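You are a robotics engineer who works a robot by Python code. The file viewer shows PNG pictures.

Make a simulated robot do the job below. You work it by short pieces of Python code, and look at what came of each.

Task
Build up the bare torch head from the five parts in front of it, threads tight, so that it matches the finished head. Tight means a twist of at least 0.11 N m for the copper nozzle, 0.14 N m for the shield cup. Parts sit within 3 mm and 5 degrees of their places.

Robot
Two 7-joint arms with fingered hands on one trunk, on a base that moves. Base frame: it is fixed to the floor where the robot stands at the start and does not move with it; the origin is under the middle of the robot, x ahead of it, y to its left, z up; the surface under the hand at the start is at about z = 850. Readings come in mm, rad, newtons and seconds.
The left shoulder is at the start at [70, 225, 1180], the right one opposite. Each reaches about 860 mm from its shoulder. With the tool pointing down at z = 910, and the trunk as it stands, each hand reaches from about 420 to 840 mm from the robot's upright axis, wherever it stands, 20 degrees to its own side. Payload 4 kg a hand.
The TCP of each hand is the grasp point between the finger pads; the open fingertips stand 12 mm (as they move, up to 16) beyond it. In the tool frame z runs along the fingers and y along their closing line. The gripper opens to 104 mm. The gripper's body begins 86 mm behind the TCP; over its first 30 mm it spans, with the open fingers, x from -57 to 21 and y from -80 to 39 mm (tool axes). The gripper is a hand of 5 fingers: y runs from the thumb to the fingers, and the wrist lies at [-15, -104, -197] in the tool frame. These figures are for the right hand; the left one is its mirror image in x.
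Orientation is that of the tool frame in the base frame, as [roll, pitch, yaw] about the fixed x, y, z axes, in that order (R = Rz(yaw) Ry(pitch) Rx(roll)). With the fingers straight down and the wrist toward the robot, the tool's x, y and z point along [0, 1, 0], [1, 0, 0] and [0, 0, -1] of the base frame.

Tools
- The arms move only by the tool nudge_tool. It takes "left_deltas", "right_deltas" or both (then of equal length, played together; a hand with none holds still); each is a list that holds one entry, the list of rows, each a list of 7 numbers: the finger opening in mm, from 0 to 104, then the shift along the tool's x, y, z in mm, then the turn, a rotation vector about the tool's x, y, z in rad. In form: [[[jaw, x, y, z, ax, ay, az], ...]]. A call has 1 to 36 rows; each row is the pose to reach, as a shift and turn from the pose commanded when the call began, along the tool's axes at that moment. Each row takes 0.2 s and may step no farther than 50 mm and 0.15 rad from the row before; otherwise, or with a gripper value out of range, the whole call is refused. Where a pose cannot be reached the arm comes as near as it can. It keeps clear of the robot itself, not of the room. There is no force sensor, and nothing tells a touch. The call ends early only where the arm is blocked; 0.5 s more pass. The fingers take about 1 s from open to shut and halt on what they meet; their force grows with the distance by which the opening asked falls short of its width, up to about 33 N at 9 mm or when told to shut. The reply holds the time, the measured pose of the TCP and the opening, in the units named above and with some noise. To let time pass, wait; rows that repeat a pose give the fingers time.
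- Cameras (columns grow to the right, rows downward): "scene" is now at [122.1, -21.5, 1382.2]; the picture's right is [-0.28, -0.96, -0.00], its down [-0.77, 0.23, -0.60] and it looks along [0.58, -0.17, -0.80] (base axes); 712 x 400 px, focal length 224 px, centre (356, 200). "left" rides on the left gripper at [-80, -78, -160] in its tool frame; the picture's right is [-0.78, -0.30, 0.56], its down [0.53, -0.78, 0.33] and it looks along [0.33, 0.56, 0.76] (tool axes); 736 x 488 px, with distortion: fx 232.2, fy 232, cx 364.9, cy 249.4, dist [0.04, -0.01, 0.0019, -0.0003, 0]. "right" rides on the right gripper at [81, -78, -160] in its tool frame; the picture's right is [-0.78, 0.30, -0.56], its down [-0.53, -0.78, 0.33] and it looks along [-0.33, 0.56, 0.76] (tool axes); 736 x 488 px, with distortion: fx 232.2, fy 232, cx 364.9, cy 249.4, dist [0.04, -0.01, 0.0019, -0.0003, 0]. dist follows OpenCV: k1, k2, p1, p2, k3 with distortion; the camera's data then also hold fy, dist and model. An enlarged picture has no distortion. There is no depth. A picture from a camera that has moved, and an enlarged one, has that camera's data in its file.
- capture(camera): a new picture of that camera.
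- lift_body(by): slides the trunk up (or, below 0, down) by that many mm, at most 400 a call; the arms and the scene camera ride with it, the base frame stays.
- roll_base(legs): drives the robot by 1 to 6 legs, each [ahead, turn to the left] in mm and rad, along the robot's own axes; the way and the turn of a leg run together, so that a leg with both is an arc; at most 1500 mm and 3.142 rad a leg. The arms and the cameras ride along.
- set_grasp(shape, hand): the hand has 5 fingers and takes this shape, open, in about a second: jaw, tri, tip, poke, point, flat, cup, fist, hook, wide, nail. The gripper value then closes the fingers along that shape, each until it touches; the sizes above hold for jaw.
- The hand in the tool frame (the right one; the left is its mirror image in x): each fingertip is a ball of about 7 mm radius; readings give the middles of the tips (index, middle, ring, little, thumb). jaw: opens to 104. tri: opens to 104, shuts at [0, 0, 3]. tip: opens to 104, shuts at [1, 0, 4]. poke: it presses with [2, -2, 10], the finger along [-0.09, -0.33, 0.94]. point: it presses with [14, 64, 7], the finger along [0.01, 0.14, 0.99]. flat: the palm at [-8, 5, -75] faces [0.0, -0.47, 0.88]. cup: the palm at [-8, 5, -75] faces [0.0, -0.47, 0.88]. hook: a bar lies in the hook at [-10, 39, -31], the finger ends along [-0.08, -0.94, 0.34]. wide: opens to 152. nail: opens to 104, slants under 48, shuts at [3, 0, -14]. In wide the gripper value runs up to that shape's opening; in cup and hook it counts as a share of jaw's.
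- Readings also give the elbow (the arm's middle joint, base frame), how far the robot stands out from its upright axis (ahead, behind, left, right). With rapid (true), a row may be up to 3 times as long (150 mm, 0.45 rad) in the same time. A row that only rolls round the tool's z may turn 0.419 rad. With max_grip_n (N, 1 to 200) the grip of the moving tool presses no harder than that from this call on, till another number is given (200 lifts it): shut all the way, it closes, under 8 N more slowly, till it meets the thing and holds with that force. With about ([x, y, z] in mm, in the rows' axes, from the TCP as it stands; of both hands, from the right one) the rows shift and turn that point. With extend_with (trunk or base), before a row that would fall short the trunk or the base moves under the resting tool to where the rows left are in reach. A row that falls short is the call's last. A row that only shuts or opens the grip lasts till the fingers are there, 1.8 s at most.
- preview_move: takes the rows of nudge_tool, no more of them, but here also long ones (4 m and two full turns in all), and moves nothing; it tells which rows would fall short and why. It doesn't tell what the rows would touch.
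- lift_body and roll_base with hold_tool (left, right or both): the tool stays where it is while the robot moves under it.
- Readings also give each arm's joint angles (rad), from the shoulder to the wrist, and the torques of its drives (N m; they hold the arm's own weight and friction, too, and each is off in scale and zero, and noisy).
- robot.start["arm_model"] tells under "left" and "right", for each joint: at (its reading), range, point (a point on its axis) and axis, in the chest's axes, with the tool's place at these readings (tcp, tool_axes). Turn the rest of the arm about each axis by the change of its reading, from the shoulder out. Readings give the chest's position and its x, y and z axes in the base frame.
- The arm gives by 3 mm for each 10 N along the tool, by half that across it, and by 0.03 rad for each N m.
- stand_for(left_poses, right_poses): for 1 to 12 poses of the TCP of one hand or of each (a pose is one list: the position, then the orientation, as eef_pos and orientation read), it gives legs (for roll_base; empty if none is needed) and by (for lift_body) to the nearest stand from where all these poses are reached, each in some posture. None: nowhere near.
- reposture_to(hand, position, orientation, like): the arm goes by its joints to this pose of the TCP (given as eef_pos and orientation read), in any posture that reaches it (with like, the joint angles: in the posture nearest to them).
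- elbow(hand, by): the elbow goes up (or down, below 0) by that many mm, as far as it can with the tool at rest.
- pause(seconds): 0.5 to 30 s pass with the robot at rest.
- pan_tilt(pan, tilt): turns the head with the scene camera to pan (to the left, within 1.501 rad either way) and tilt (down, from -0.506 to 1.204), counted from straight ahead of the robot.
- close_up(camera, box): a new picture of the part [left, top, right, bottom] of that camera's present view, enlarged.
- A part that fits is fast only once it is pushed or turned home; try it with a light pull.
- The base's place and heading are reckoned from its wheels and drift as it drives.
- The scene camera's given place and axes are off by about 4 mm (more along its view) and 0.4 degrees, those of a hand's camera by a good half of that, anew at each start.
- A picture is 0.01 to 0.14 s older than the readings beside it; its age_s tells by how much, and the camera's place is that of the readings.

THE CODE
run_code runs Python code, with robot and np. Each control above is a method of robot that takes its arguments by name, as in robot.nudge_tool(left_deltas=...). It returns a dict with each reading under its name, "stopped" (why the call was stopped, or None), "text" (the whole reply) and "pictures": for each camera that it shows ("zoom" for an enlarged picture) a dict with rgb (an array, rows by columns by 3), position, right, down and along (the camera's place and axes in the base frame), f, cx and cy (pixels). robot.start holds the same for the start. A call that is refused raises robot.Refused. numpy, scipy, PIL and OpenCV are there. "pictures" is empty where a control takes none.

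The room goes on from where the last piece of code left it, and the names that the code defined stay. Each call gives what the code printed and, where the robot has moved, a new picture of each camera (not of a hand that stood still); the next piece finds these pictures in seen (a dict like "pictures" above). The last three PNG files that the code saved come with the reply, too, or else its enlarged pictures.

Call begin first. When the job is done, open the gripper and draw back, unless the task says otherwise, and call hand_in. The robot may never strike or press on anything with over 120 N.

Request:
begin()

```text
The code runs in /workdir/runs/start0.
t: 0.0
left_eef_pos: [567.3, 89.5, 1144.2]
left_orientation: [-3.14, 0.0, 1.571]
left_opening: 103.7
left_shape: jaw
left_fingertips: [[-6.7, 58.3, 2.0], [10.7, 59.0, 3.6], [28.2, 59.6, 0.0], [43.0, 57.5, -19.7], [0.6, -59.1, 1.7]]
left_joint angles: [1.487, 0.424, -0.937, 1.745, 0.937, -1.899, 0.997]
left_joint torques: [16.06, -0.1, 6.83, 1.02, -0.56, 0.41, -0.02]
left_elbow: [378.1, 344.5, 1163.6]
right_eef_pos: [455.9, -408.3, 1144.9]
right_orientation: [3.141, 0.001, 1.571]
right_opening: 103.8
right_shape: jaw
right_fingertips: [[5.8, 57.5, 3.4], [-11.3, 59.5, 3.5], [-28.1, 59.0, -0.7], [-43.4, 55.9, -19.7], [-0.2, -59.2, 2.0]]
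right_joint angles: [0.833, 1.229, -0.082, 2.002, 1.307, -1.81, 0.445]
right_joint torques: [9.49, 5.25, 7.77, -0.4, -0.47, 0.89, 0.17]
right_elbow: [166.9, -534.3, 1119.2]
trunk travel left (down, up): [-675.0, 265.0]
robot x, y, heading: [-1.1, -1.0, -0.001]
stands out: [644.0, 270.0, 421.0, 611.0]
chest position: [-0.4, -0.2, 1179.6]
chest axes: [[1.0, 0.0, -0.0002], [0.0, 1.0, 0.0001], [0.0002, -0.0001, 1.0]]
head pan, tilt: [-0.288, 0.923]
at 0 s; pictures: scene, right, left
```

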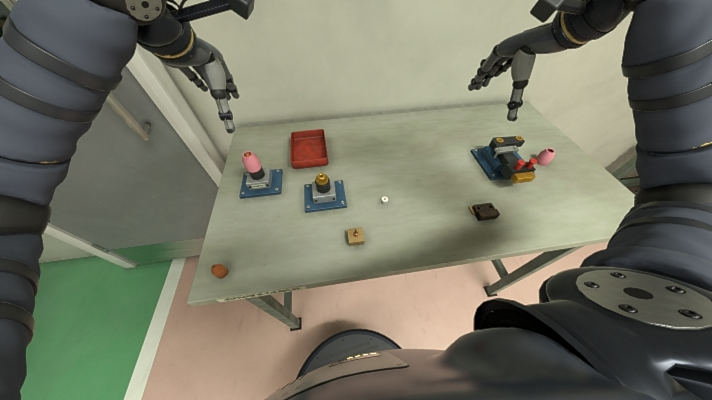

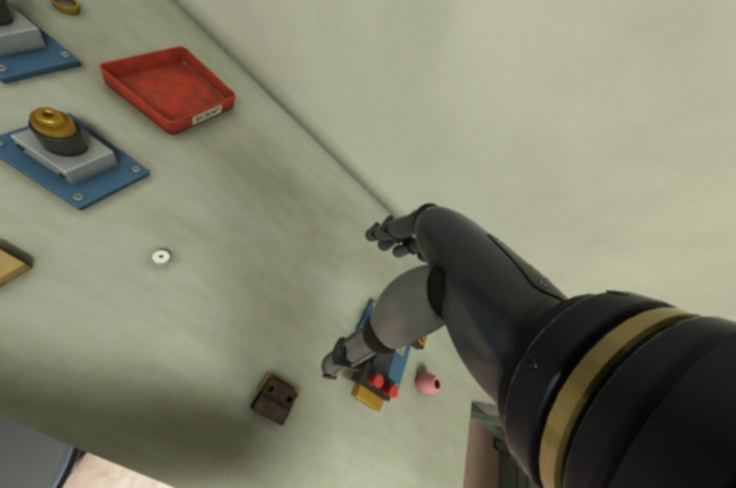

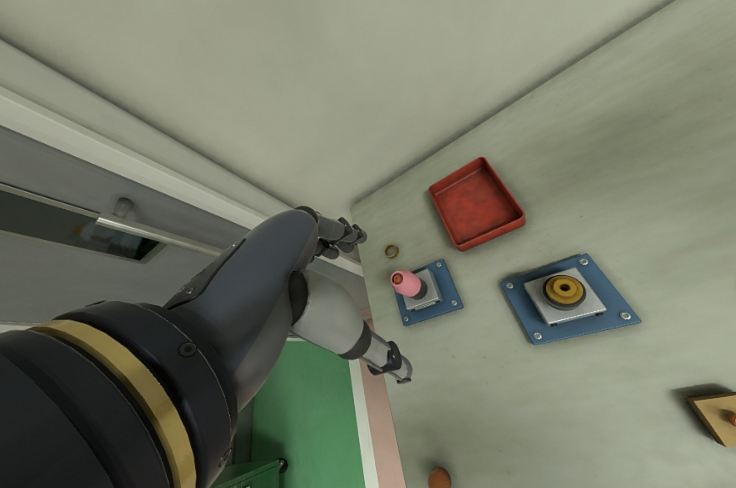

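```python
from PIL import Image
import os, json
print(robot.start.keys())
print({k:(v if k!='rgb' else v.shape) for k,v in robot.start['pictures']['scene'].items()})
print({k:(v if k!='rgb' else v.shape) for k,v in robot.start['pictures']['left'].items()})
r=robot.close_up(camera='scene',box=[200,110,420,290])
print({k:(v if k!='rgb' else v.shape) for k,v in r['pictures']['zoom'].items()})
r=robot.close_up(camera='scene',box=[440,110,600,240])
r=robot.close_up(camera='left',box=[360,220,490,340])
```

```text
dict_keys(['stopped', 'text', 't', 'left_eef_pos', 'left_orientation', 'left_opening', 'left_shape', 'left_fingertips', 'left_joint angles', 'left_joint torques', 'left_elbow', 'right_eef_pos', 'right_orientation', 'right_opening', 'right_shape', 'right_fingertips', 'right_joint angles', 'right_joint torques', 'right_elbow', 'trunk travel left (down, up)', 'robot x, y, heading', 'stands out', 'chest position', 'chest axes', 'head pan, tilt', 'pictures', 'arm_model'])
{'position': array([ 122.1,  -21.5, 1382.2]), 'right': array([-2.844e-01, -9.587e-01, -1.000e-04]), 'down': array([-0.7652,  0.227 , -0.6024]), 'along': array([ 0.5775, -0.1712, -0.7982]), 'f': 224.4, 'cx': 356.0, 'cy': 200.0, 'age_s': 0.02, 'rgb': (400, 712, 3)}
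{'position': array([ 490.3,    8.5, 1303.6]), 'right': array([-0.2958, -0.7754, -0.5578]), 'down': array([-0.7768,  0.5351, -0.332 ]), 'along': array([ 0.5559,  0.3351, -0.7607]), 'f': 232.2, 'cx': 364.9, 'cy': 249.4, 'fy': 232.0, 'dist': array([ 0.04  , -0.01  ,  0.0019, -0.0003,  0.    ]), 'model': 'radial', 'age_s': 0.032, 'rgb': (488, 736, 3)}
{'position': array([ 122.1,  -21.5, 1382.2]), 'right': array([-2.844e-01, -9.587e-01, -1.000e-04]), 'down': array([-0.7652,  0.227 , -0.6024]), 'along': array([ 0.5775, -0.1712, -0.7982]), 'f': 498.7, 'cx': 458.2, 'cy': 200.0, 'age_s': 0.02, 'rgb': (400, 712, 3)}
at 0 s; pictures: 002_zoom.png, 003_zoom.png, 004_zoom.png
```

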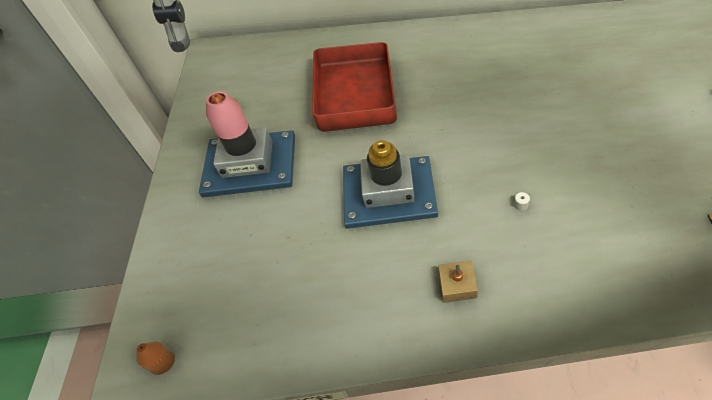

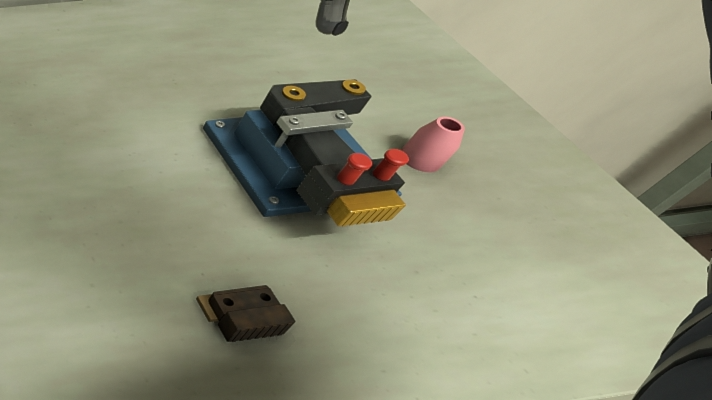

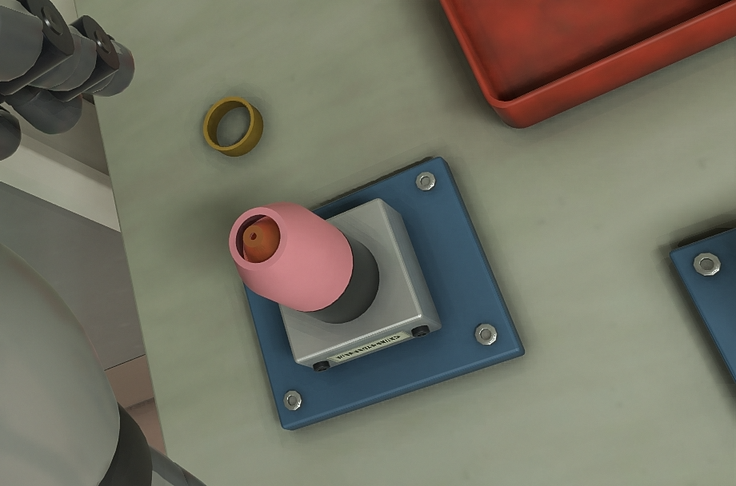

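```python
def zoom(cam,box,name=None):
    r=robot.close_up(camera=cam,box=box)
    p=r['pictures']['zoom']
    if name: Image.fromarray(p['rgb']).save(name)
    return p
ims=[]
for b in [[200,270,320,320],[195,250,245,290],[335,215,380,255],[360,185,410,215],[295,165,355,215],[230,140,290,205]]:
    ims.append(zoom('scene',b)['rgb'])
def grid(ims,nc,name):
    h=max(i.shape[0] for i in ims); w=max(i.shape[1] for i in ims)
    nr=(len(ims)+nc-1)//nc
    G=np.zeros((h*nr,w*nc,3),np.uint8)
    for k,i in enumerate(ims):
        G[(k//nc)*h:(k//nc)*h+i.shape[0],(k%nc)*w:(k%nc)*w+i.shape[1]]=i
    Image.fromarray(G).save(name)
grid(ims,2,'g1.png')
ims=[]
for b in [[520,260,610,330],[370,235,415,270],[380,255,440,310],[680,380,736,450]]:
    ims.append(zoom('left',b)['rgb'])
grid(ims,2,'g2.png')
```

```text
at 0 s; pictures: g1.png, g2.png
```

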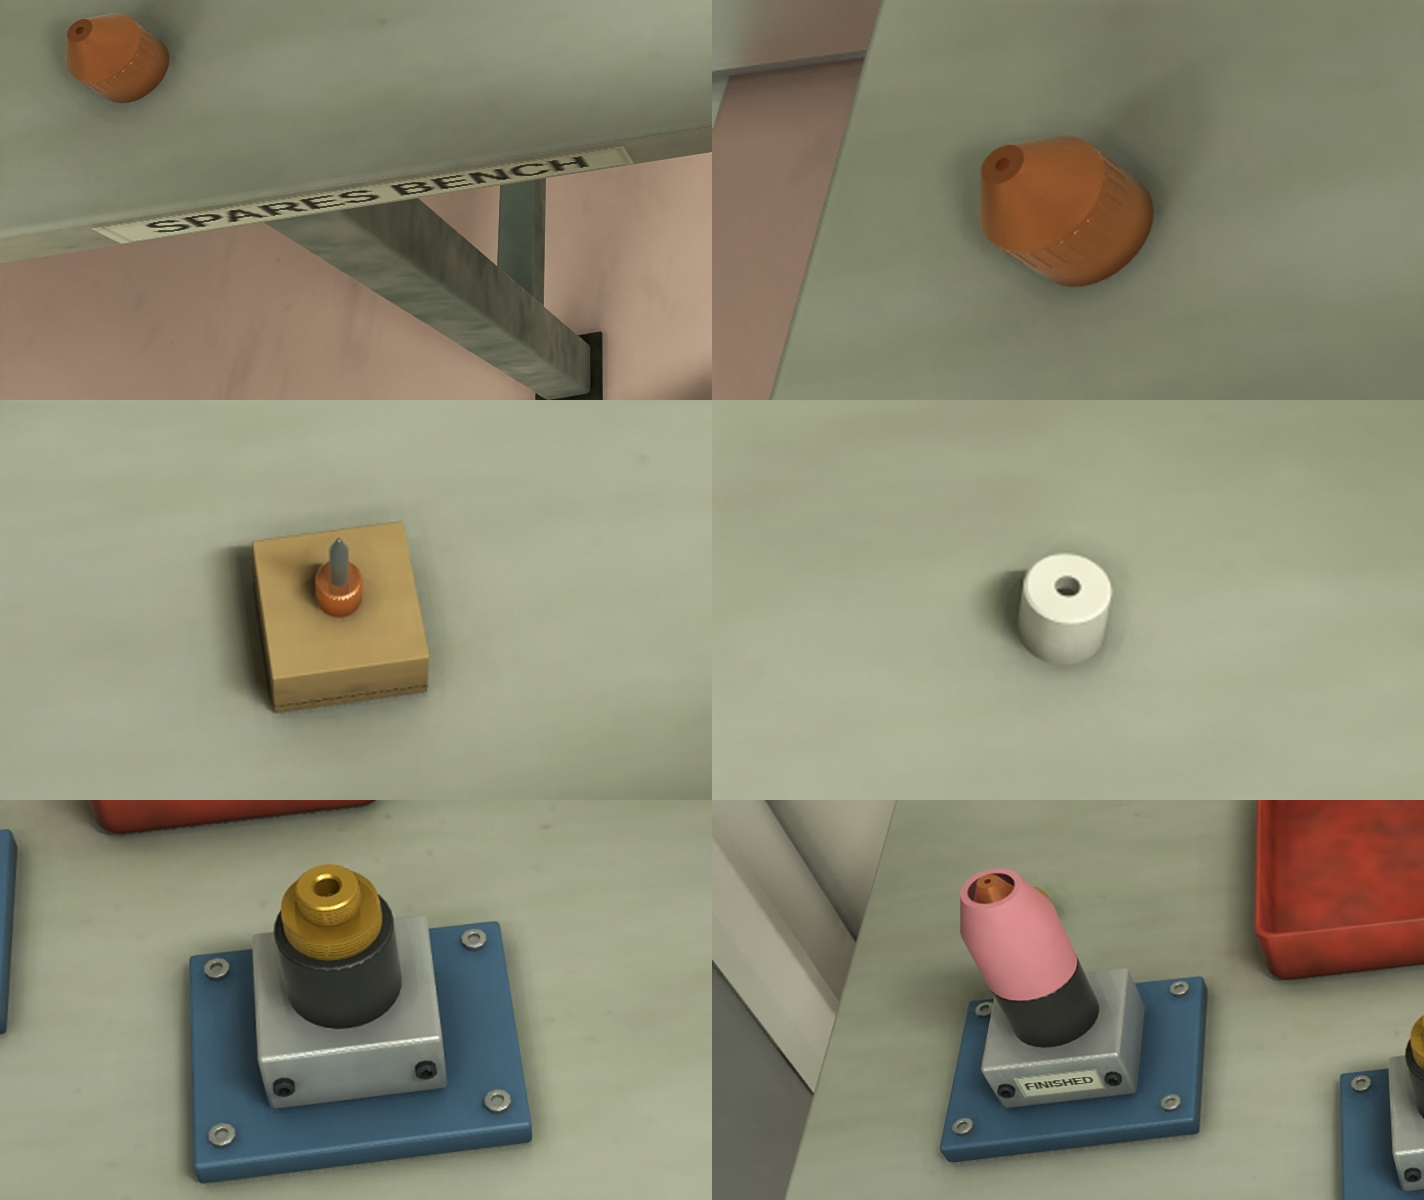

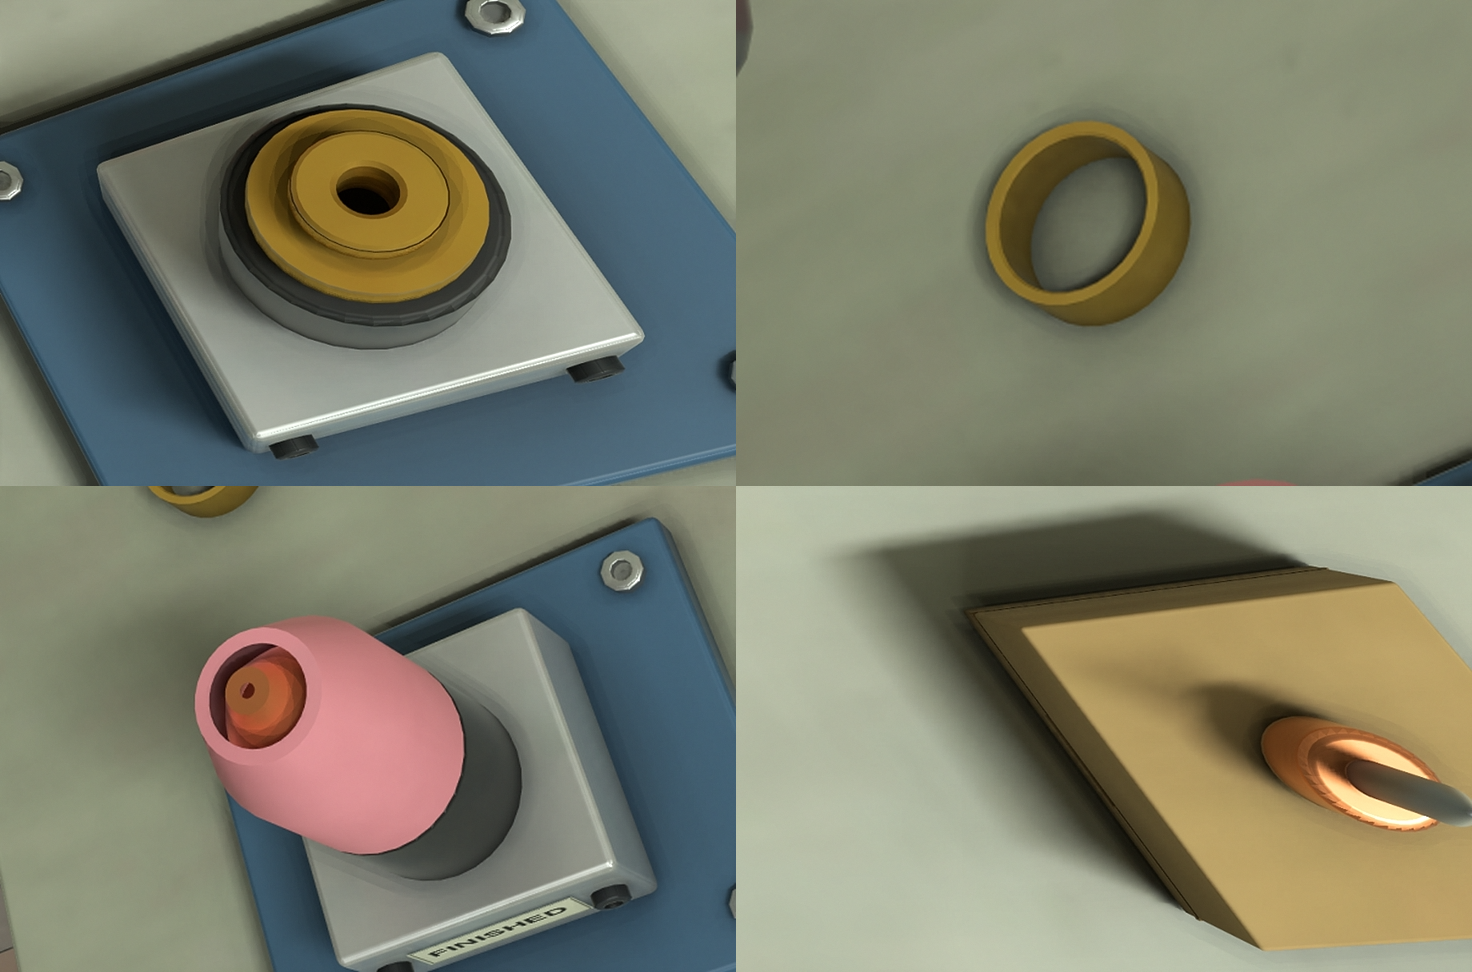

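```python
import cv2
from scipy.spatial.transform import Rotation as Rot
np.set_printoptions(precision=2,suppress=True,linewidth=150)
def ray(p,uv):
    u,v=uv
    if 'dist' in p and p['dist'] is not None:
        K=np.array([[p['f'],0,p['cx']],[0,p.get('fy',p['f']),p['cy']],[0,0,1]])
        x,y=cv2.undistortPoints(np.array([[[u,v]]],float),K,np.array(p['dist']))[0,0]
    else:
        x=(u-p['cx'])/p['f']; y=(v-p['cy'])/p.get('fy',p['f'])
    d=np.array(p['right'])*x+np.array(p['down'])*y+np.array(p['along'])
    return np.array(p['position']),d/np.linalg.norm(d)
def onz(p,uv,z):
    o,d=ray(p,uv); return o+d*(z-o[2])/d[2]
def proj(p,X):
    X=np.atleast_2d(X)-np.array(p['position'])
    c=np.stack([X@p['right'],X@p['down'],X@p['along']],1)
    if 'dist' in p and p['dist'] is not None:
        K=np.array([[p['f'],0,p['cx']],[0,p.get('fy',p['f']),p['cy']],[0,0,1]])
        return cv2.projectPoints(c,np.zeros(3),np.zeros(3),K,np.array(p['dist']))[0][:,0]
    return np.stack([p['cx']+p['f']*c[:,0]/c[:,2],p['cy']+p.get('fy',p['f'])*c[:,1]/c[:,2]],1)
def tri(obs):
    A=np.zeros((3,3));b=np.zeros(3);R=[]
    for p,uv in obs:
        o,d=ray(p,uv);M=np.eye(3)-np.outer(d,d);A+=M;b+=M@o;R.append((M,o))
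    X=np.linalg.solve(A,b)
    return X,[round(float(np.linalg.norm(M@(X-o))),2) for M,o in R]
S=robot.start['pictures']
print('head',tri([(S['scene'],(322,177.5)),(S['left'],(565,287)),(S['right'],(47,114))]))
print('white',tri([(S['scene'],(385,199)),(S['right'],(162,256))]))
print('fin',tri([(S['scene'],(247,154)),(S['left'],(397,278))]))
print('cup',tri([(S['scene'],(552,151.5)),(S['right'],(437,385))]))
print('ring',onz(S['left'],(392,252),855))
print('noz',onz(S['scene'],(220,271),860))
print('elec',onz(S['scene'],(355.5,234),875))
for uv in [(190,303),(236,125),(523,100),(633,195),(600,243)]: print(onz(S['scene'],uv,850))
print(robot.start['arm_model'])
```

```text
head (array([541.83, -53.55, 942.13]), [3.98, 3.78, 2.04])
white (array([ 476.84, -215.13,  862.71]), [0.61, 0.61])
fin (array([648.06, 123.53, 974.25]), [4.6, 4.6])
cup (array([ 479.35, -783.63,  899.78]), [1.08, 1.08])
ring [767.59 144.04 855.  ]
noz [390.27 232.88 860.  ]
elec [385.66 -98.29 875.  ]
[338.35 296.54 850.  ]
[1000.76  215.35  850.  ]
[  832.11 -1011.75   850.  ]
[ 287.19 -943.43  850.  ]
[ 192.94 -703.04  850.  ]
{'left': {'at': [1.48667, 0.42342, -0.93811, 1.74533, 0.93707, -1.89857, 0.99746], 'range': [[-1.15192, 2.96706], [-0.40143, 2.56563], [-2.56563, 2.56563], [0.03491, 2.51327], [-2.86234, 2.86234], [-2.00713, 2.00713], [-3.00197, 3.00197]], 'point': [[69.8, 155.1, 0.1], [69.8, 225.1, 0.1], [159.7, 265.8, -7.5], [377.2, 346.0, -14.0], [417.8, 272.7, 42.6], [463.4, 105.0, 162.0], [496.5, 105.0, 118.1]], 'axis': [[0.0, -1.0, 0.0001], [0.0839, 0.0001, 0.9965], [-0.9085, -0.4108, 0.0766], [0.1744, -0.5393, -0.8239], [-0.2162, 0.7953, -0.5663], [-0.6709, -0.5424, -0.5056], [-0.602, 0.0002, 0.7985]], 'slides': [False, False, False, False, False, False, False], 'tcp': [567.9, 90.0, -35.2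], 'tool_axes': [[0.0001, 1.0, -0.0002], [1.0, -0.0001, 0.0002], [0.0002, -0.0002, -1.0]]}, 'right': {'at': [0.83235, 1.22819, -0.08255, 2.00172, 1.30655, -1.80973, 0.44488], 'range': [[-1.15192, 2.96706], [-0.40143, 2.56563], [-2.56563, 2.56563], [0.03491, 2.51327], [-2.86234, 2.86234], [-2.00713, 2.00713], [-3.00197, 3.00197]], 'point': [[69.8, -154.9, 0.1], [69.8, -224.9, 0.1], [94.4, -318.1, -22.3], [166.3, -535.1, -60.7], [232.3, -510.5, 12.0], [349.8, -422.2, 163.0], [382.9, -422.2, 119.1]], 'axis': [[0.0, -1.0, 0.0001], [-0.673, -0.0001, -0.7396], [0.2484, -0.9419, -0.2259], [-0.6388, -0.3346, 0.6927], [0.5578, 0.4187, 0.7166], [0.3446, -0.9023, 0.259], [0.6016, 0.0005, -0.7988]], 'slides': [False, False, False, False, False, False, False], 'tcp': [454.2, -407.2, -34.3], 'tool_axes': [[-0.0009, 1.0, -0.0001], [1.0, 0.0009, -0.0003], [-0.0003, -0.0001, -1.0]]}}
at 0 s; pictures: none, as the robot has not moved
```

```python
def zc(cam,X,mag=6,name=None,pic=None):
    p0=pic if pic is not None else cur[cam]
    uv=proj(p0,X)[0]
    H,W=p0['rgb'].shape[:2]
    w=W/mag/2;h=H/mag/2
    u=min(max(uv[0],w),W-w);v=min(max(uv[1],h),H-h)
    return zoom(cam,[u-w,v-h,u+w,v+h],name)
cur=dict(S)
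Z={}
Z['head_s']=zc('scene',[542,-54,930],6)
Z['head_l']=zc('left',[542,-54,930],6)
Z['head_r']=zc('right',[542,-54,930],6)
Z['white_r']=zc('right',[477,-215,858],6)
grid([Z[k]['rgb'] for k in ['head_s','head_l','head_r','white_r']],2,'g1.png')
for k in Z: print(k,{a:(v if a!='rgb' else v.shape) for a,v in Z[k].items()})
```

```text
head_s {'position': array([ 122.1,  -21.5, 1382.2]), 'right': array([-0.28, -0.96, -0.  ]), 'down': array([-0.77,  0.23, -0.6 ]), 'along': array([ 0.58, -0.17, -0.8 ]), 'f': 1345.9, 'cx': 550.9, 'cy': 324.4, 'age_s': 0.02, 'rgb': (400, 712, 3)}
head_l {'position': array([ 490.3,    8.5, 1303.6]), 'right': array([-0.3 , -0.78, -0.56]), 'down': array([-0.78,  0.54, -0.33]), 'along': array([ 0.56,  0.34, -0.76]), 'f': 1406.1, 'cx': -791.9, 'cy': -1.1, 'age_s': 0.032, 'rgb': (486, 736, 3)}
head_r {'position': array([ 375.8, -326.7, 1305. ]), 'right': array([ 0.3 , -0.78,  0.56]), 'down': array([-0.78, -0.54, -0.33]), 'along': array([ 0.56, -0.33, -0.76]), 'f': 1413.4, 'cx': 2155.5, 'cy': 989.3, 'age_s': 0.033, 'rgb': (486, 736, 3)}
white_r {'position': array([ 375.8, -326.7, 1305. ]), 'right': array([ 0.3 , -0.78,  0.56]), 'down': array([-0.78, -0.54, -0.33]), 'along': array([ 0.56, -0.33, -0.76]), 'f': 1409.0, 'cx': 1564.4, 'cy': 202.3, 'age_s': 0.033, 'rgb': (486, 736, 3)}
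at 0 s; pictures: g1.png
```

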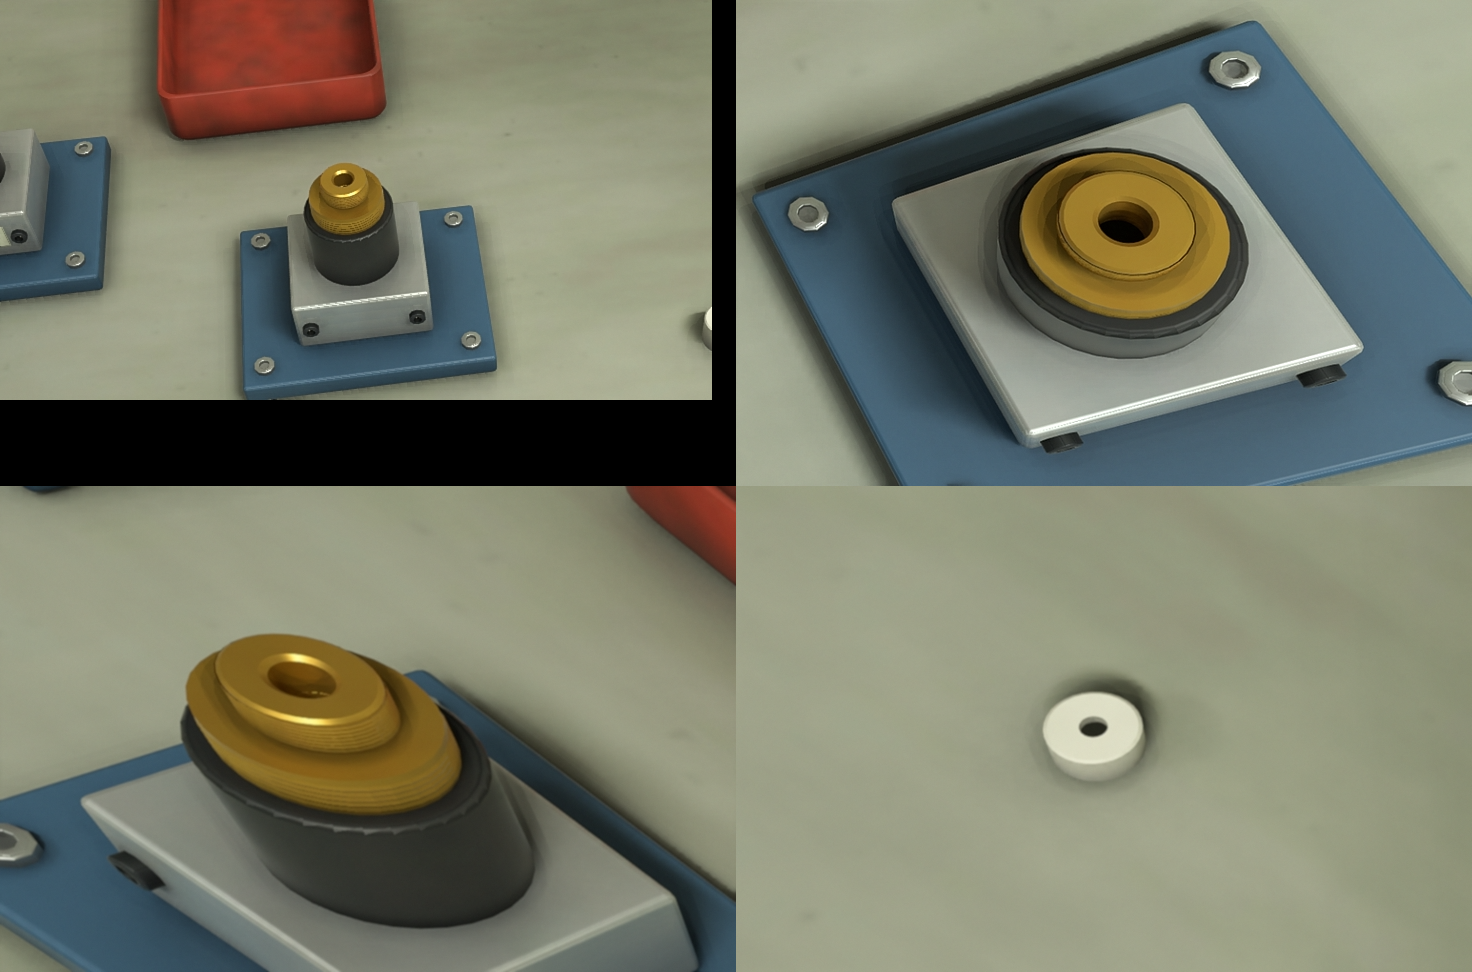

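```python
H,res=tri([(Z['head_s'],(343.5,178.5)),(Z['head_l'],(392,221)),(Z['head_r'],(301,190))]);print(H,res)
print(tri([(Z['head_l'],(392,221)),(Z['head_r'],(301,190))]))
def circ(C,r,n=64):
    a=np.linspace(0,2*np.pi,n)
    return np.array(C)+np.stack([r*np.cos(a),r*np.sin(a),0*a],1)
def draw(p,items,scale=1):
    im=np.ascontiguousarray(p['rgb'].copy())
    if scale!=1: im=cv2.resize(im,None,fx=scale,fy=scale,interpolation=cv2.INTER_CUBIC)
    for it in items:
        C,r=it[0],it[1]; col=it[2] if len(it)>2 else (0,255,255)
        q=(proj(p,circ(C,r))+0.5)*scale-0.5
        cv2.polylines(im,[np.round(q*16).astype(np.int32)],True,col,1,cv2.LINE_AA,4)
    return im
ims=[]
for k,uv in [('head_s',(343.5,178.5)),('head_l',(392,221)),('head_r',(301,190))]:
    C=onz(Z[k],uv,H[2])
    ims.append(draw(Z[k],[(C,5),(C,13),(C-[0,0,10],13),(C-[0,0,10],20),(C-[0,0,22],23)]))
grid(ims,2,'g1.png')
```

```text
[542.51 -53.76 945.02] [3.57, 3.0, 1.09]
(array([541.75, -56.37, 947.5 ]), [0.35, 0.35])
at 0 s; pictures: g1.png
```

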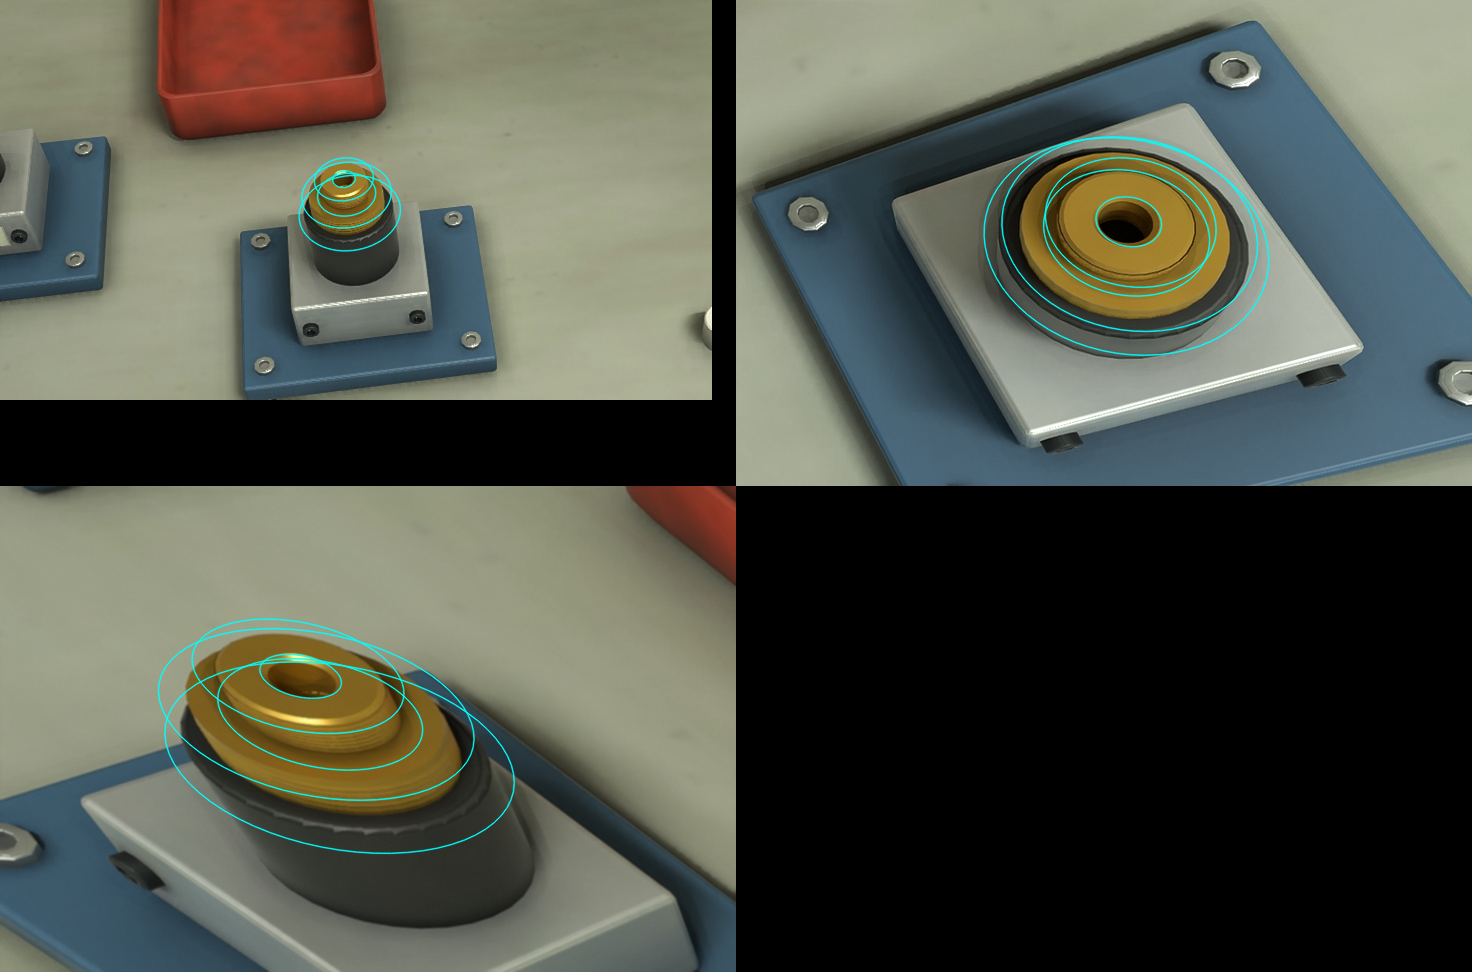

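```python
Z['white_s']=zc('scene',[477,-215,858],12)
Z['ring_l']=zc('left',[767,144,855],10)
Z['noz_s']=zc('scene',[390,233,860],10)
Z['elec_s']=zc('scene',[386,-98,875],10)
Z['cup_s']=zc('scene',[480,-783,875],8)
Z['cup_r']=zc('right',[480,-783,875],8)
grid([Z[k]['rgb'] for k in ['white_s','ring_l','noz_s','elec_s','cup_s','cup_r']],2,'g1.png')
```

```text
at 0 s; pictures: g1.png
```

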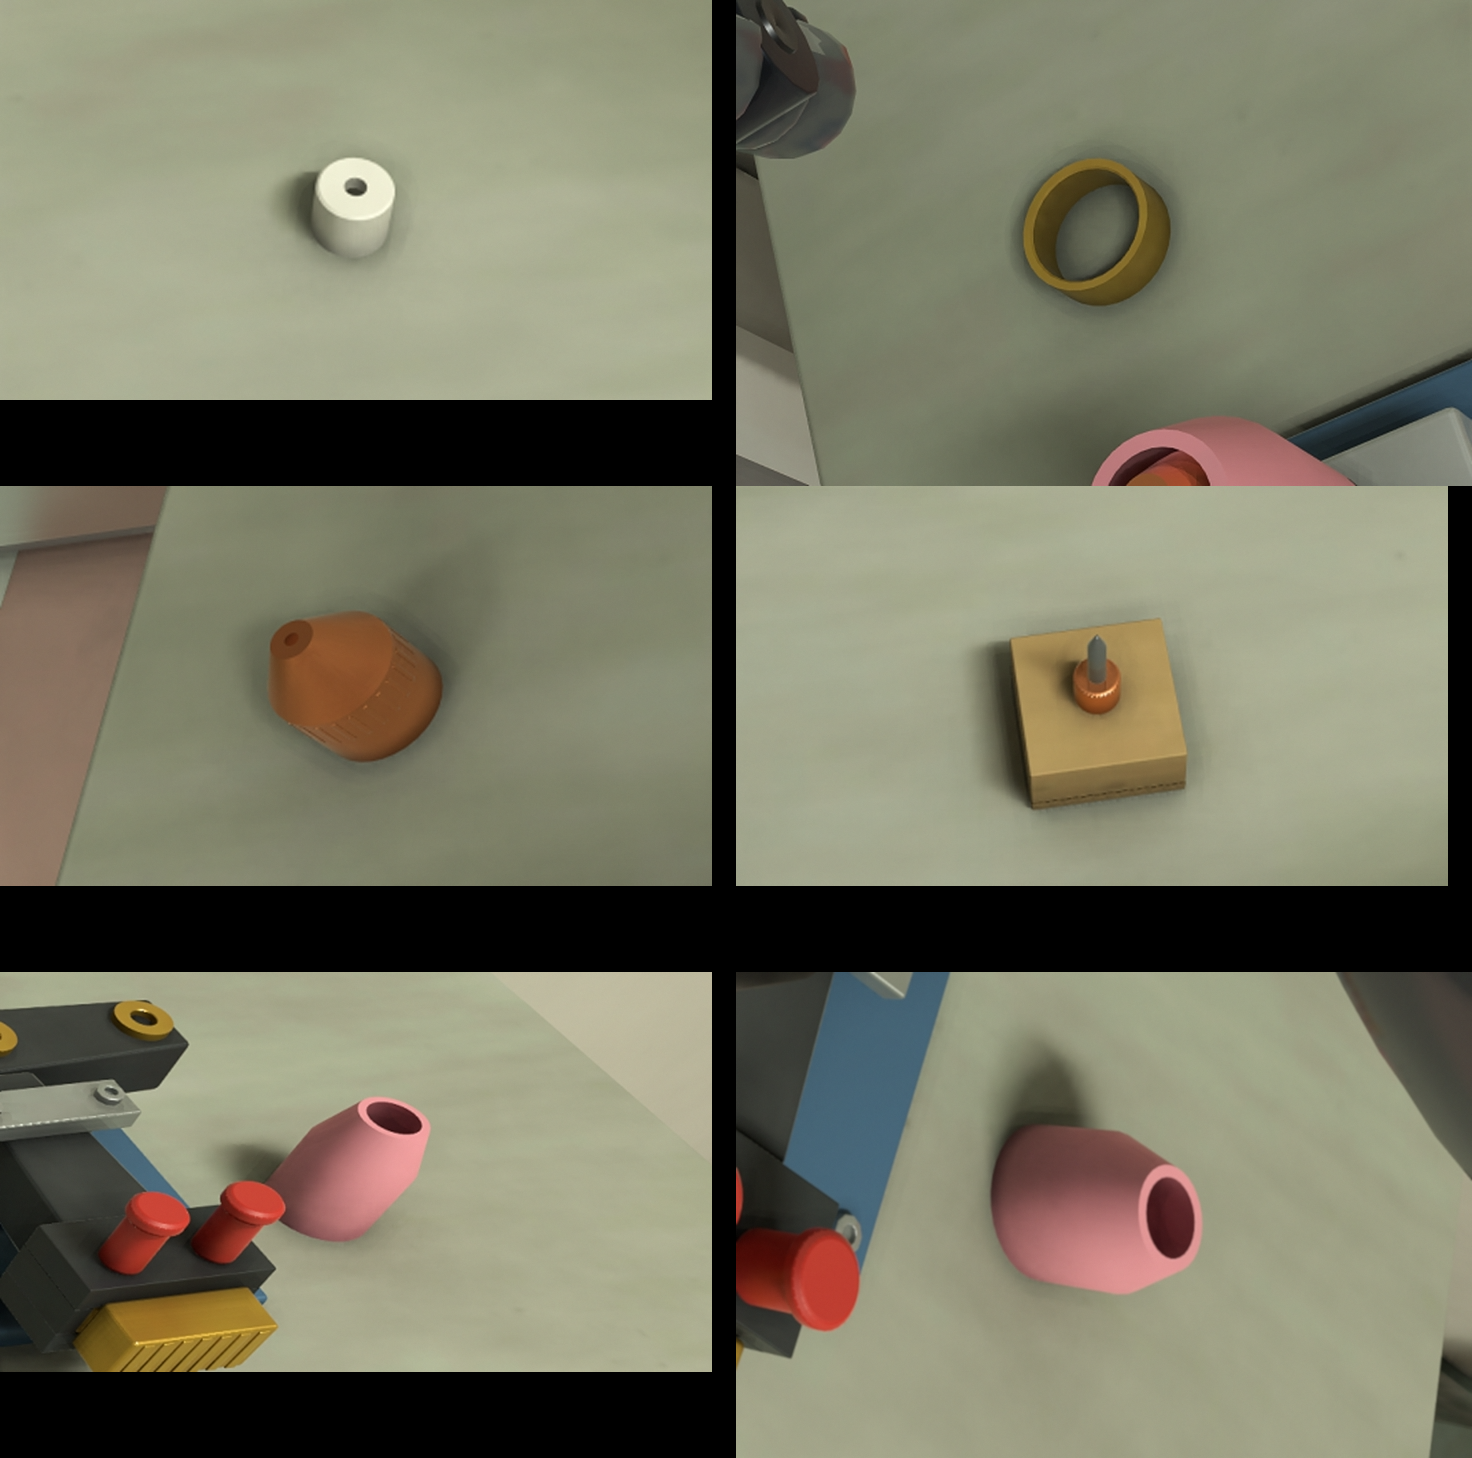

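```python
from scipy.optimize import least_squares
def fitc(p,pts,z):
    P=np.array([onz(p,uv,z)[:2] for uv in pts])
    f=lambda x: np.linalg.norm(P-x[:2],axis=1)-x[2]
    s=least_squares(f,[*P.mean(0),10]); return s.x, np.abs(s.fun).max()
# ring
print('ring top',fitc(Z['ring_l'],[(288,236),(360,159),(411,205),(340,290),(305,187),(392,262)],862))
print('ring top inner',fitc(Z['ring_l'],[(298,236),(360,167),(403,205),(341,282)],862))
print('ring bottom',fitc(Z['ring_l'],[(434,230),(365,305),(415,284),(425,197),(335,297)],850))
for z in [860,864,868]: print('white top',z,fitc(Z['white_s'],[(315,188),(395,190),(355,158),(355,219)],z))
print('white bottom',fitc(Z['white_s'],[(313,226),(353,256),(389,232),(328,249),(378,248)],850))
print('noz bottom',fitc(Z['noz_s'],[(442,200),(365,275),(425,248),(432,172),(337,266)],850))
for z in [875,880,885]: print('noz top',z,fitc(Z['noz_s'],[(271,158),(311,146),(296,134),(285,172)],z))
for z in [866,870,874]: print('noz shoulder',z,fitc(Z['noz_s'],[(393,160),(372,207),(320,240),(275,222),(360,126)],z))
print('cup bottom',fitc(Z['cup_r'],[(256,225),(262,180),(290,154),(270,280),(305,308)],850))
for z in [895,900,905]:print('cup top',z,fitc(Z['cup_r'],[(403,243),(466,255),(432,192),(440,297)],z), fitc(Z['cup_r'],[(411,243),(458,250),(432,205),(437,286)],z))
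for z in [865,870]:
  print('block',z,[onz(Z['elec_s'],uv,z) for uv in [(275,153),(424,133),(450,268),(295,289)]])
print('blockbottom',[onz(Z['elec_s'],uv,850) for uv in [(450,303),(297,323)]])
```

```text
ring top (array([770.17, 144.37,  16.15]), np.float64(0.1817785398154541))
ring top inner (array([769.78, 144.02,  13.97]), np.float64(0.15899570205033875))
ring bottom (array([769.51, 144.12,  15.85]), np.float64(0.3623794222167831))
white top 860 (array([ 479.  , -215.31,    9.56]), np.float64(0.18620023024825372))
white top 864 (array([ 476.27, -213.83,    9.49]), np.float64(0.18477395514195294))
white top 868 (array([ 473.54, -212.34,    9.42]), np.float64(0.18334767996296186))
white bottom (array([ 475.44, -213.95,    9.39]), np.float64(0.11415033358423798))
noz bottom (array([388.29, 230.93,  13.3 ]), np.float64(0.48556606108626177))
noz top 875 (array([398.4 , 240.9 ,   4.43]), np.float64(0.10228137631360568))
noz top 880 (array([395.67, 238.31,   4.39]), np.float64(0.10127308178882544))
noz top 885 (array([392.95, 235.72,   4.34]), np.float64(0.10026478725685006))
noz shoulder 866 (array([393.29, 236.02,  13.53]), np.float64(0.3518274700743156))
noz shoulder 870 (array([391.19, 234.02,  13.42]), np.float64(0.34910118211496055))
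noz shoulder 874 (array([389.09, 232.03,  13.32]), np.float64(0.3463748940387674))
cup bottom (array([ 482.36, -783.3 ,   20.26]), np.float64(0.6034623993967507))
cup top 895 (array([ 483.44, -787.32,   12.82]), np.float64(0.04158712176237955)) (array([ 483.14, -787.31,    9.7 ]), np.float64(0.14610588602539742))
cup top 900 (array([ 482.13, -781.7 ,   12.66]), np.float64(0.041079961833718315)) (array([ 481.83, -781.7 ,    9.58]), np.float64(0.14432410743991575))
cup top 905 (array([ 480.82, -776.08,   12.51]), np.float64(0.04057280190948731)) (array([ 480.52, -776.08,    9.47]), np.float64(0.14254232884032092))
block 865 [array([410.68, -82.91, 865.  ]), array([ 405.29, -122.27,  865.  ]), array([ 365.87, -116.79,  865.  ]), array([371.44, -77.5 , 865.  ])]
block 870 [array([407.89, -82.31, 870.  ]), array([ 402.55, -121.3 ,  870.  ]), array([ 363.52, -115.87,  870.  ]), array([369.03, -76.96, 870.  ])]
blockbottom [array([ 363.44, -116.5 ,  850.  ]), array([369.3 , -77.06, 850.  ])]
at 0 s; pictures: none, as the robot has not moved
```

```python
import datetime
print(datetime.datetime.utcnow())
r=robot.capture(camera='left'); print(r.keys()); print(r['text'])
rs=[robot.pause(seconds=0.5) for i in range(8)]
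for k in ['left_eef_pos','left_orientation','right_eef_pos','left_joint angles','left_joint torques','left_opening']:
    A=np.array([r[k] for r in rs]); print(k,np.round(A.mean(0),4).tolist(),np.round(A.std(0),4).tolist())
print(rs[-1]['text'])
for sh in ['tri','tip','nail']:
    r=robot.set_grasp(shape=sh,hand='right'); print(sh,r['right_fingertips'],r['right_opening'])
    for j in [60,40,26,19,11,4,0]:
        r=robot.nudge_tool(right_deltas=[[[j,0,0,0,0,0,0]]*2]); print('  ',j,r['right_opening'],r['right_fingertips'])
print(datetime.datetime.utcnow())
```

```text
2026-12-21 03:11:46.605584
dict_keys(['stopped', 'text', 'taken', 'pictures'])
taken
left_eef_pos [567.3, 89.4375, 1144.2125] [0.0, 0.0484, 0.0331]
left_orientation [-3.14, 0.0, 1.571] [0.0, 0.0, 0.0]
right_eef_pos [455.9, -408.325, 1144.95] [0.0, 0.0433, 0.05]
left_joint angles [1.487, 0.4238, -0.937, 1.745, 0.937, -1.899, 0.997] [0.0, 0.0007, 0.0, 0.0, 0.0, 0.0, 0.0]
left_joint torques [15.9425, -0.1312, 6.7675, 0.9038, -0.5475, 0.415, 0.0062] [0.1406, 0.183, 0.1241, 0.2361, 0.0217, 0.0112, 0.0245]
left_opening 103.7 0.0
t: 4.1
left_eef_pos: [567.3, 89.5, 1144.2]
left_orientation: [-3.14, 0.0, 1.571]
left_opening: 103.7
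left_shape: jaw
left_fingertips: [[-6.7, 58.3, 2.0], [10.7, 59.0, 3.6], [28.2, 59.6, 0.0], [43.0, 57.5, -19.7], [0.6, -59.1, 1.7]]
left_joint angles: [1.487, 0.424, -0.937, 1.745, 0.937, -1.899, 0.997]
left_joint torques: [16.01, 0.25, 6.83, 0.93, -0.56, 0.42, -0.01]
left_elbow: [378.1, 344.5, 1163.6]
right_eef_pos: [455.9, -408.4, 1145.0]
right_orientation: [3.141, 0.001, 1.571]
right_opening: 103.8
right_shape: jaw
right_fingertips: [[5.8, 57.5, 3.4], [-11.3, 59.5, 3.5], [-28.1, 59.0, -0.7], [-43.4, 55.9, -19.7], [-0.2, -59.2, 2.0]]
right_joint angles: [0.833, 1.229, -0.082, 2.002, 1.307, -1.81, 0.445]
right_joint torques: [9.55, 5.58, 7.86, -0.26, -0.45, 0.89, 0.17]
right_elbow: [166.9, -534.3, 1119.2]
trunk travel left (down, up): [-675.0, 265.0]
robot x, y, heading: [-1.1, -1.0, -0.001]
stands out: [644.0, 270.0, 421.0, 611.0]
chest position: [-0.4, -0.3, 1179.6]
chest axes: [[1.0, 0.0, -0.0002], [0.0, 1.0, 0.0001], [0.0002, -0.0001, 1.0]]
head pan, tilt: [-0.288, 0.923]
tri [[7.5, 57.8, 2.9], [-9.4, 58.0, 4.0], [-25.4, -7.7, -51.0], [-37.9, -8.4, -55.8], [-0.2, -59.2, 2.0]] 102.2
   60 58.9 [[8.3, 36.8, 4.2], [-9.0, 37.0, 3.8], [-24.5, -7.0, -54.8], [-37.1, -7.4, -62.1], [-0.6, -37.1, 2.7]]
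   40 37.5 [[9.1, 26.5, 3.9], [-9.7, 26.3, 4.2], [-24.5, -7.0, -54.8], [-36.1, -7.9, -62.5], [-0.3, -27.0, 3.2]]
   26 27.0 [[8.7, 20.0, 3.3], [-8.1, 20.3, 4.3], [-24.5, -7.0, -54.8], [-36.1, -7.9, -62.5], [-0.8, -20.8, 3.3]]
   19 17.1 [[7.7, 14.8, 4.4], [-9.1, 15.1, 2.7], [-24.8, -6.6, -56.7], [-36.9, -8.5, -61.5], [0.1, -14.2, 1.5]]
   11 12.2 [[8.8, 11.8, 4.2], [-9.3, 11.8, 2.9], [-24.7, -7.2, -54.7], [-36.9, -8.5, -61.5], [-0.2, -11.3, 1.3]]
   4 5.8 [[8.5, 9.4, 3.3], [-9.2, 8.6, 3.0], [-25.0, -6.8, -56.3], [-36.9, -8.5, -61.5], [-0.6, -9.8, 1.9]]
   0 0.1 [[8.0, 1.9, 2.4], [-9.6, 1.5, 2.9], [-24.8, -5.3, -66.3], [-37.4, -4.8, -69.9], [0.0, 1.2, 1.1]]
tip [[1.5, 54.2, 2.9], [-9.1, -4.5, -45.9], [-24.9, -7.5, -56.9], [-35.8, -7.4, -64.3], [-0.2, -50.3, 3.2]] 90.5
   60 61.3 [[-0.2, 37.2, 4.6], [-8.6, -3.3, -47.0], [-24.9, -7.5, -54.7], [-35.5, -8.4, -60.3], [0.2, -38.3, 3.1]]
   40 40.2 [[-0.2, 27.2, 4.0], [-9.5, -4.1, -47.1], [-24.9, -7.5, -54.7], [-35.3, -8.3, -62.2], [-0.1, -27.7, 3.6]]
   26 24.5 [[0.0, 18.5, 4.3], [-9.5, -4.1, -47.1], [-24.9, -7.5, -54.7], [-36.6, -8.8, -62.8], [-0.4, -19.6, 2.7]]
   19 17.0 [[0.7, 11.5, 3.0], [-8.3, -3.6, -48.3], [-25.5, -6.6, -56.2], [-35.7, -7.7, -63.2], [0.3, -11.2, 1.9]]
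   11 8.2 [[1.4, 11.4, 4.5], [-9.1, -4.6, -46.9], [-25.4, -7.2, -54.5], [-36.0, -8.0, -61.2], [0.5, -13.7, 3.0]]
   4 4.4 [[0.5, 8.2, 3.9], [-9.1, -4.6, -46.9], [-25.4, -7.2, -54.5], [-36.0, -8.0, -61.2], [0.0, -8.0, 3.3]]
   0 0.1 [[2.1, 4.1, 4.0], [-9.0, -3.2, -51.8], [-25.3, -6.8, -59.9], [-35.9, -7.2, -65.9], [-5.0, 0.6, 1.0]]
nail [[-0.8, 54.8, 2.1], [-8.3, -4.3, -48.3], [-24.9, -7.1, -57.0], [-36.6, -7.4, -62.4], [-3.5, -51.8, 4.2]] 93.1
   60 60.0 [[0.2, 36.9, -5.3], [-9.4, -4.1, -47.0], [-25.4, -7.2, -54.8], [-36.6, -7.5, -60.3], [-0.1, -38.5, -6.0]]
   40 41.2 [[0.7, 26.2, -13.8], [-9.4, -4.1, -47.0], [-25.4, -7.2, -54.8], [-35.8, -8.7, -61.8], [0.9, -28.1, -14.7]]
   26 26.2 [[2.4, 18.5, -14.3], [-8.9, -4.5, -48.0], [-25.6, -7.0, -55.9], [-36.8, -7.4, -62.1], [1.4, -21.0, -14.8]]
   19 19.2 [[3.4, 16.6, -14.0], [-10.0, -4.2, -46.2], [-24.5, -6.9, -54.3], [-36.8, -7.4, -62.1], [2.8, -17.0, -15.2]]
   11 10.9 [[3.1, 12.2, -13.0], [-8.8, -4.3, -47.1], [-24.5, -6.9, -54.3], [-36.8, -7.4, -62.1], [1.0, -13.5, -15.1]]
   4 3.5 [[3.7, 9.2, -13.0], [-8.8, -4.3, -47.1], [-24.5, -6.9, -54.3], [-36.1, -8.2, -60.7], [3.3, -9.2, -14.2]]
   0 0.3 [[4.9, 4.4, -14.1], [-7.8, -4.7, -49.5], [-26.0, -7.6, -58.2], [-36.1, -7.1, -63.7], [2.0, -4.3, -15.5]]
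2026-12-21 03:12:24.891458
at 39 s; pictures: scene, right
```

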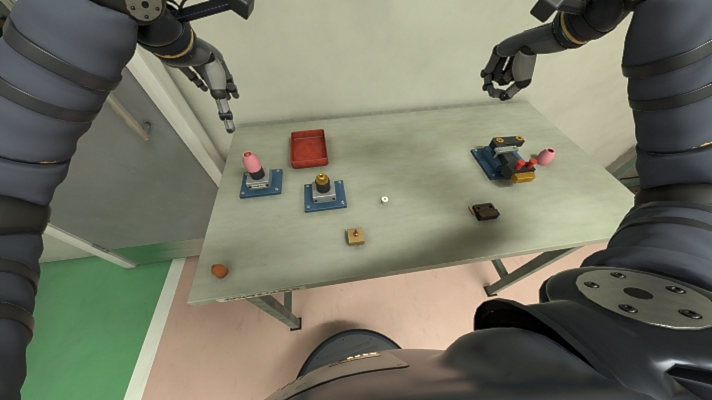

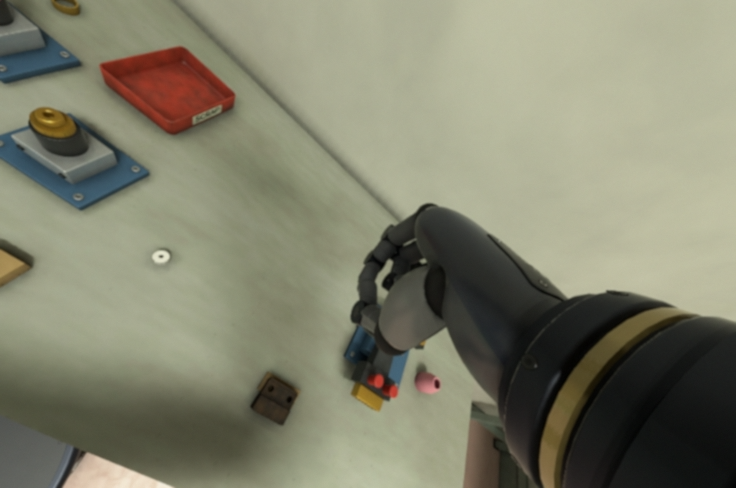

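```python
ST={'r':r}
def upd(r):
    if 'left_eef_pos' in r: ST['r']=r
    for k,v in r.get('pictures',{}).items():
        if k!='zoom': cur[k]=v
    if r.get('stopped'): print('STOPPED:',r['stopped'])
    return r
def pose(h,r=None):
    r=r or ST['r']
    return np.array(r[h+'_eef_pos']),Rot.from_euler('xyz',r[h+'_orientation']).as_matrix()
R0=np.array([[0,1,0],[1,0,0],[0,0,-1.]])
def Rz(deg): return Rot.from_euler('z',deg,degrees=True).as_matrix()
def Rd(deg): return Rz(deg)@R0
JAW={'left':104,'right':0}
def rows_to(h,p,R,jaw=None,step=30,astep=0.12,frm=None):
    p0,Rc=frm if frm is not None else pose(h)
    d=Rc.T@(np.array(p,float)-p0); w=Rot.from_matrix(Rc.T@R).as_rotvec()
    n=int(max(1,np.ceil(np.linalg.norm(d)/step),np.ceil(np.linalg.norm(w)/astep)))
    j=JAW[h] if jaw is None else jaw
    return [[j,*(d*k/n),*(w*k/n)] for k in range(1,n+1)]
def nudge(h,rows,**kw):
    rows=[[float(x) for x in r] for r in rows]
    JAW[h]=rows[-1][0]
    return upd(robot.nudge_tool(**{h+'_deltas':[rows]},**kw))
def prev(h,rows):
    rows=[[float(x) for x in r] for r in rows]
    return robot.preview_move(**{h+'_deltas':[rows]})
def moveto(h,p,R=None,jaw=None,step=30,astep=0.12,fix=1,**kw):
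    if R is None: R=pose(h)[1]
    for it in range(6):
        rows=rows_to(h,p,R,jaw,step,astep)
        r=nudge(h,rows[:36],**kw)
        if r['stopped']: break
        if len(rows)>36: continue
        q,Q=pose(h)
        if fix<=0 or (np.linalg.norm(q-p)<0.3 and Rot.from_matrix(Q.T@R).magnitude()<0.004): break
        if np.linalg.norm(q-p)>15: print('far off'); break
        fix-=1
    q,Q=pose(h)
    print(h,'at',q,'err',q-p,'rot err',Rot.from_matrix(Q@R.T).as_rotvec()*57.3,'open',r[h+'_opening'])
    return r
for h in ['left','right']:
  for sgn in [1,-1]:
    rows=[rows_to(h,[542,-56,965],Rd(0),step=1e4,astep=10)[0]]
    d=rows[0][1:4]
    for a in range(10,181,10): rows.append([50,*d,0,0,-sgn*np.radians(a)])
    r=prev(h,rows); print(h,sgn,r['text'][:700])
```

```text
left 1 left hand would fall short: row 12, 13, 14, 15, 16, 17, 18, 19 (row 12: the arm would meet the robot's body; short by 0.0 mm and 0.14 rad; no clear posture reaches the last pose from here; it does with the base 100.0 mm ahead and 0.0 to the left; it does with the tool turned by [0.0, -0.524, 0.0] rad about the base axes; with extend_with the robot looks for a place from which the rows are in reach)
left fingertips at the last pose, as now bent (base frame): [[485.0, -50.0, 962.0], [484.0, -67.0, 961.0], [483.0, -84.0, 965.0], [486.0, -99.0, 984.0], [602.0, -56.0, 963.0]]
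left -1 left hand would fall short: row 19 (row 19: joint 6 at its end (1 is at the shoulder); short by 0.0 mm and 0.175 rad; no clear posture reaches the last pose from here; it does with the base 100.0 mm ahead and 0.0 to the left; it does with the tool turned by [0.0, -0.524, 0.0] rad about the base axes; with extend_with the robot looks for a place from which the rows are in reach)
left fingertips at the last pose, as now bent (base frame): [[485.0, -50.0, 962.0], [484.0, -67.0, 961.0], [483.0, -84.0, 965.0], [486.0, -99.0, 984.0], [602.0, -56.0, 963.0]]
right 1 every row is in reach
right fingertips at the last pose, as now bent (base frame): [[536.0, -60.0, 980.0], [544.0, -47.0, 1016.0], [547.0, -30.0, 1024.0], [548.0, -19.0, 1030.0], [544.0, -57.0, 982.0]]
right -1 right hand would fall short: row 9, 10, 11, 12, 13, 14, 15, 16, 17, 18, 19 (row 9: the arm would meet the other arm; short by 0.0 mm and 0.105 rad; another posture of the arm reaches the last pose; with extend_with the robot looks for a place from which the rows are in reach)
right fingertips at the last pose, as now bent (base frame): [[536.0, -60.0, 980.0], [544.0, -47.0, 1016.0], [547.0, -30.0, 1024.0], [548.0, -19.0, 1030.0], [544.0, -57.0, 982.0]]
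at 39 s; pictures: scene
```

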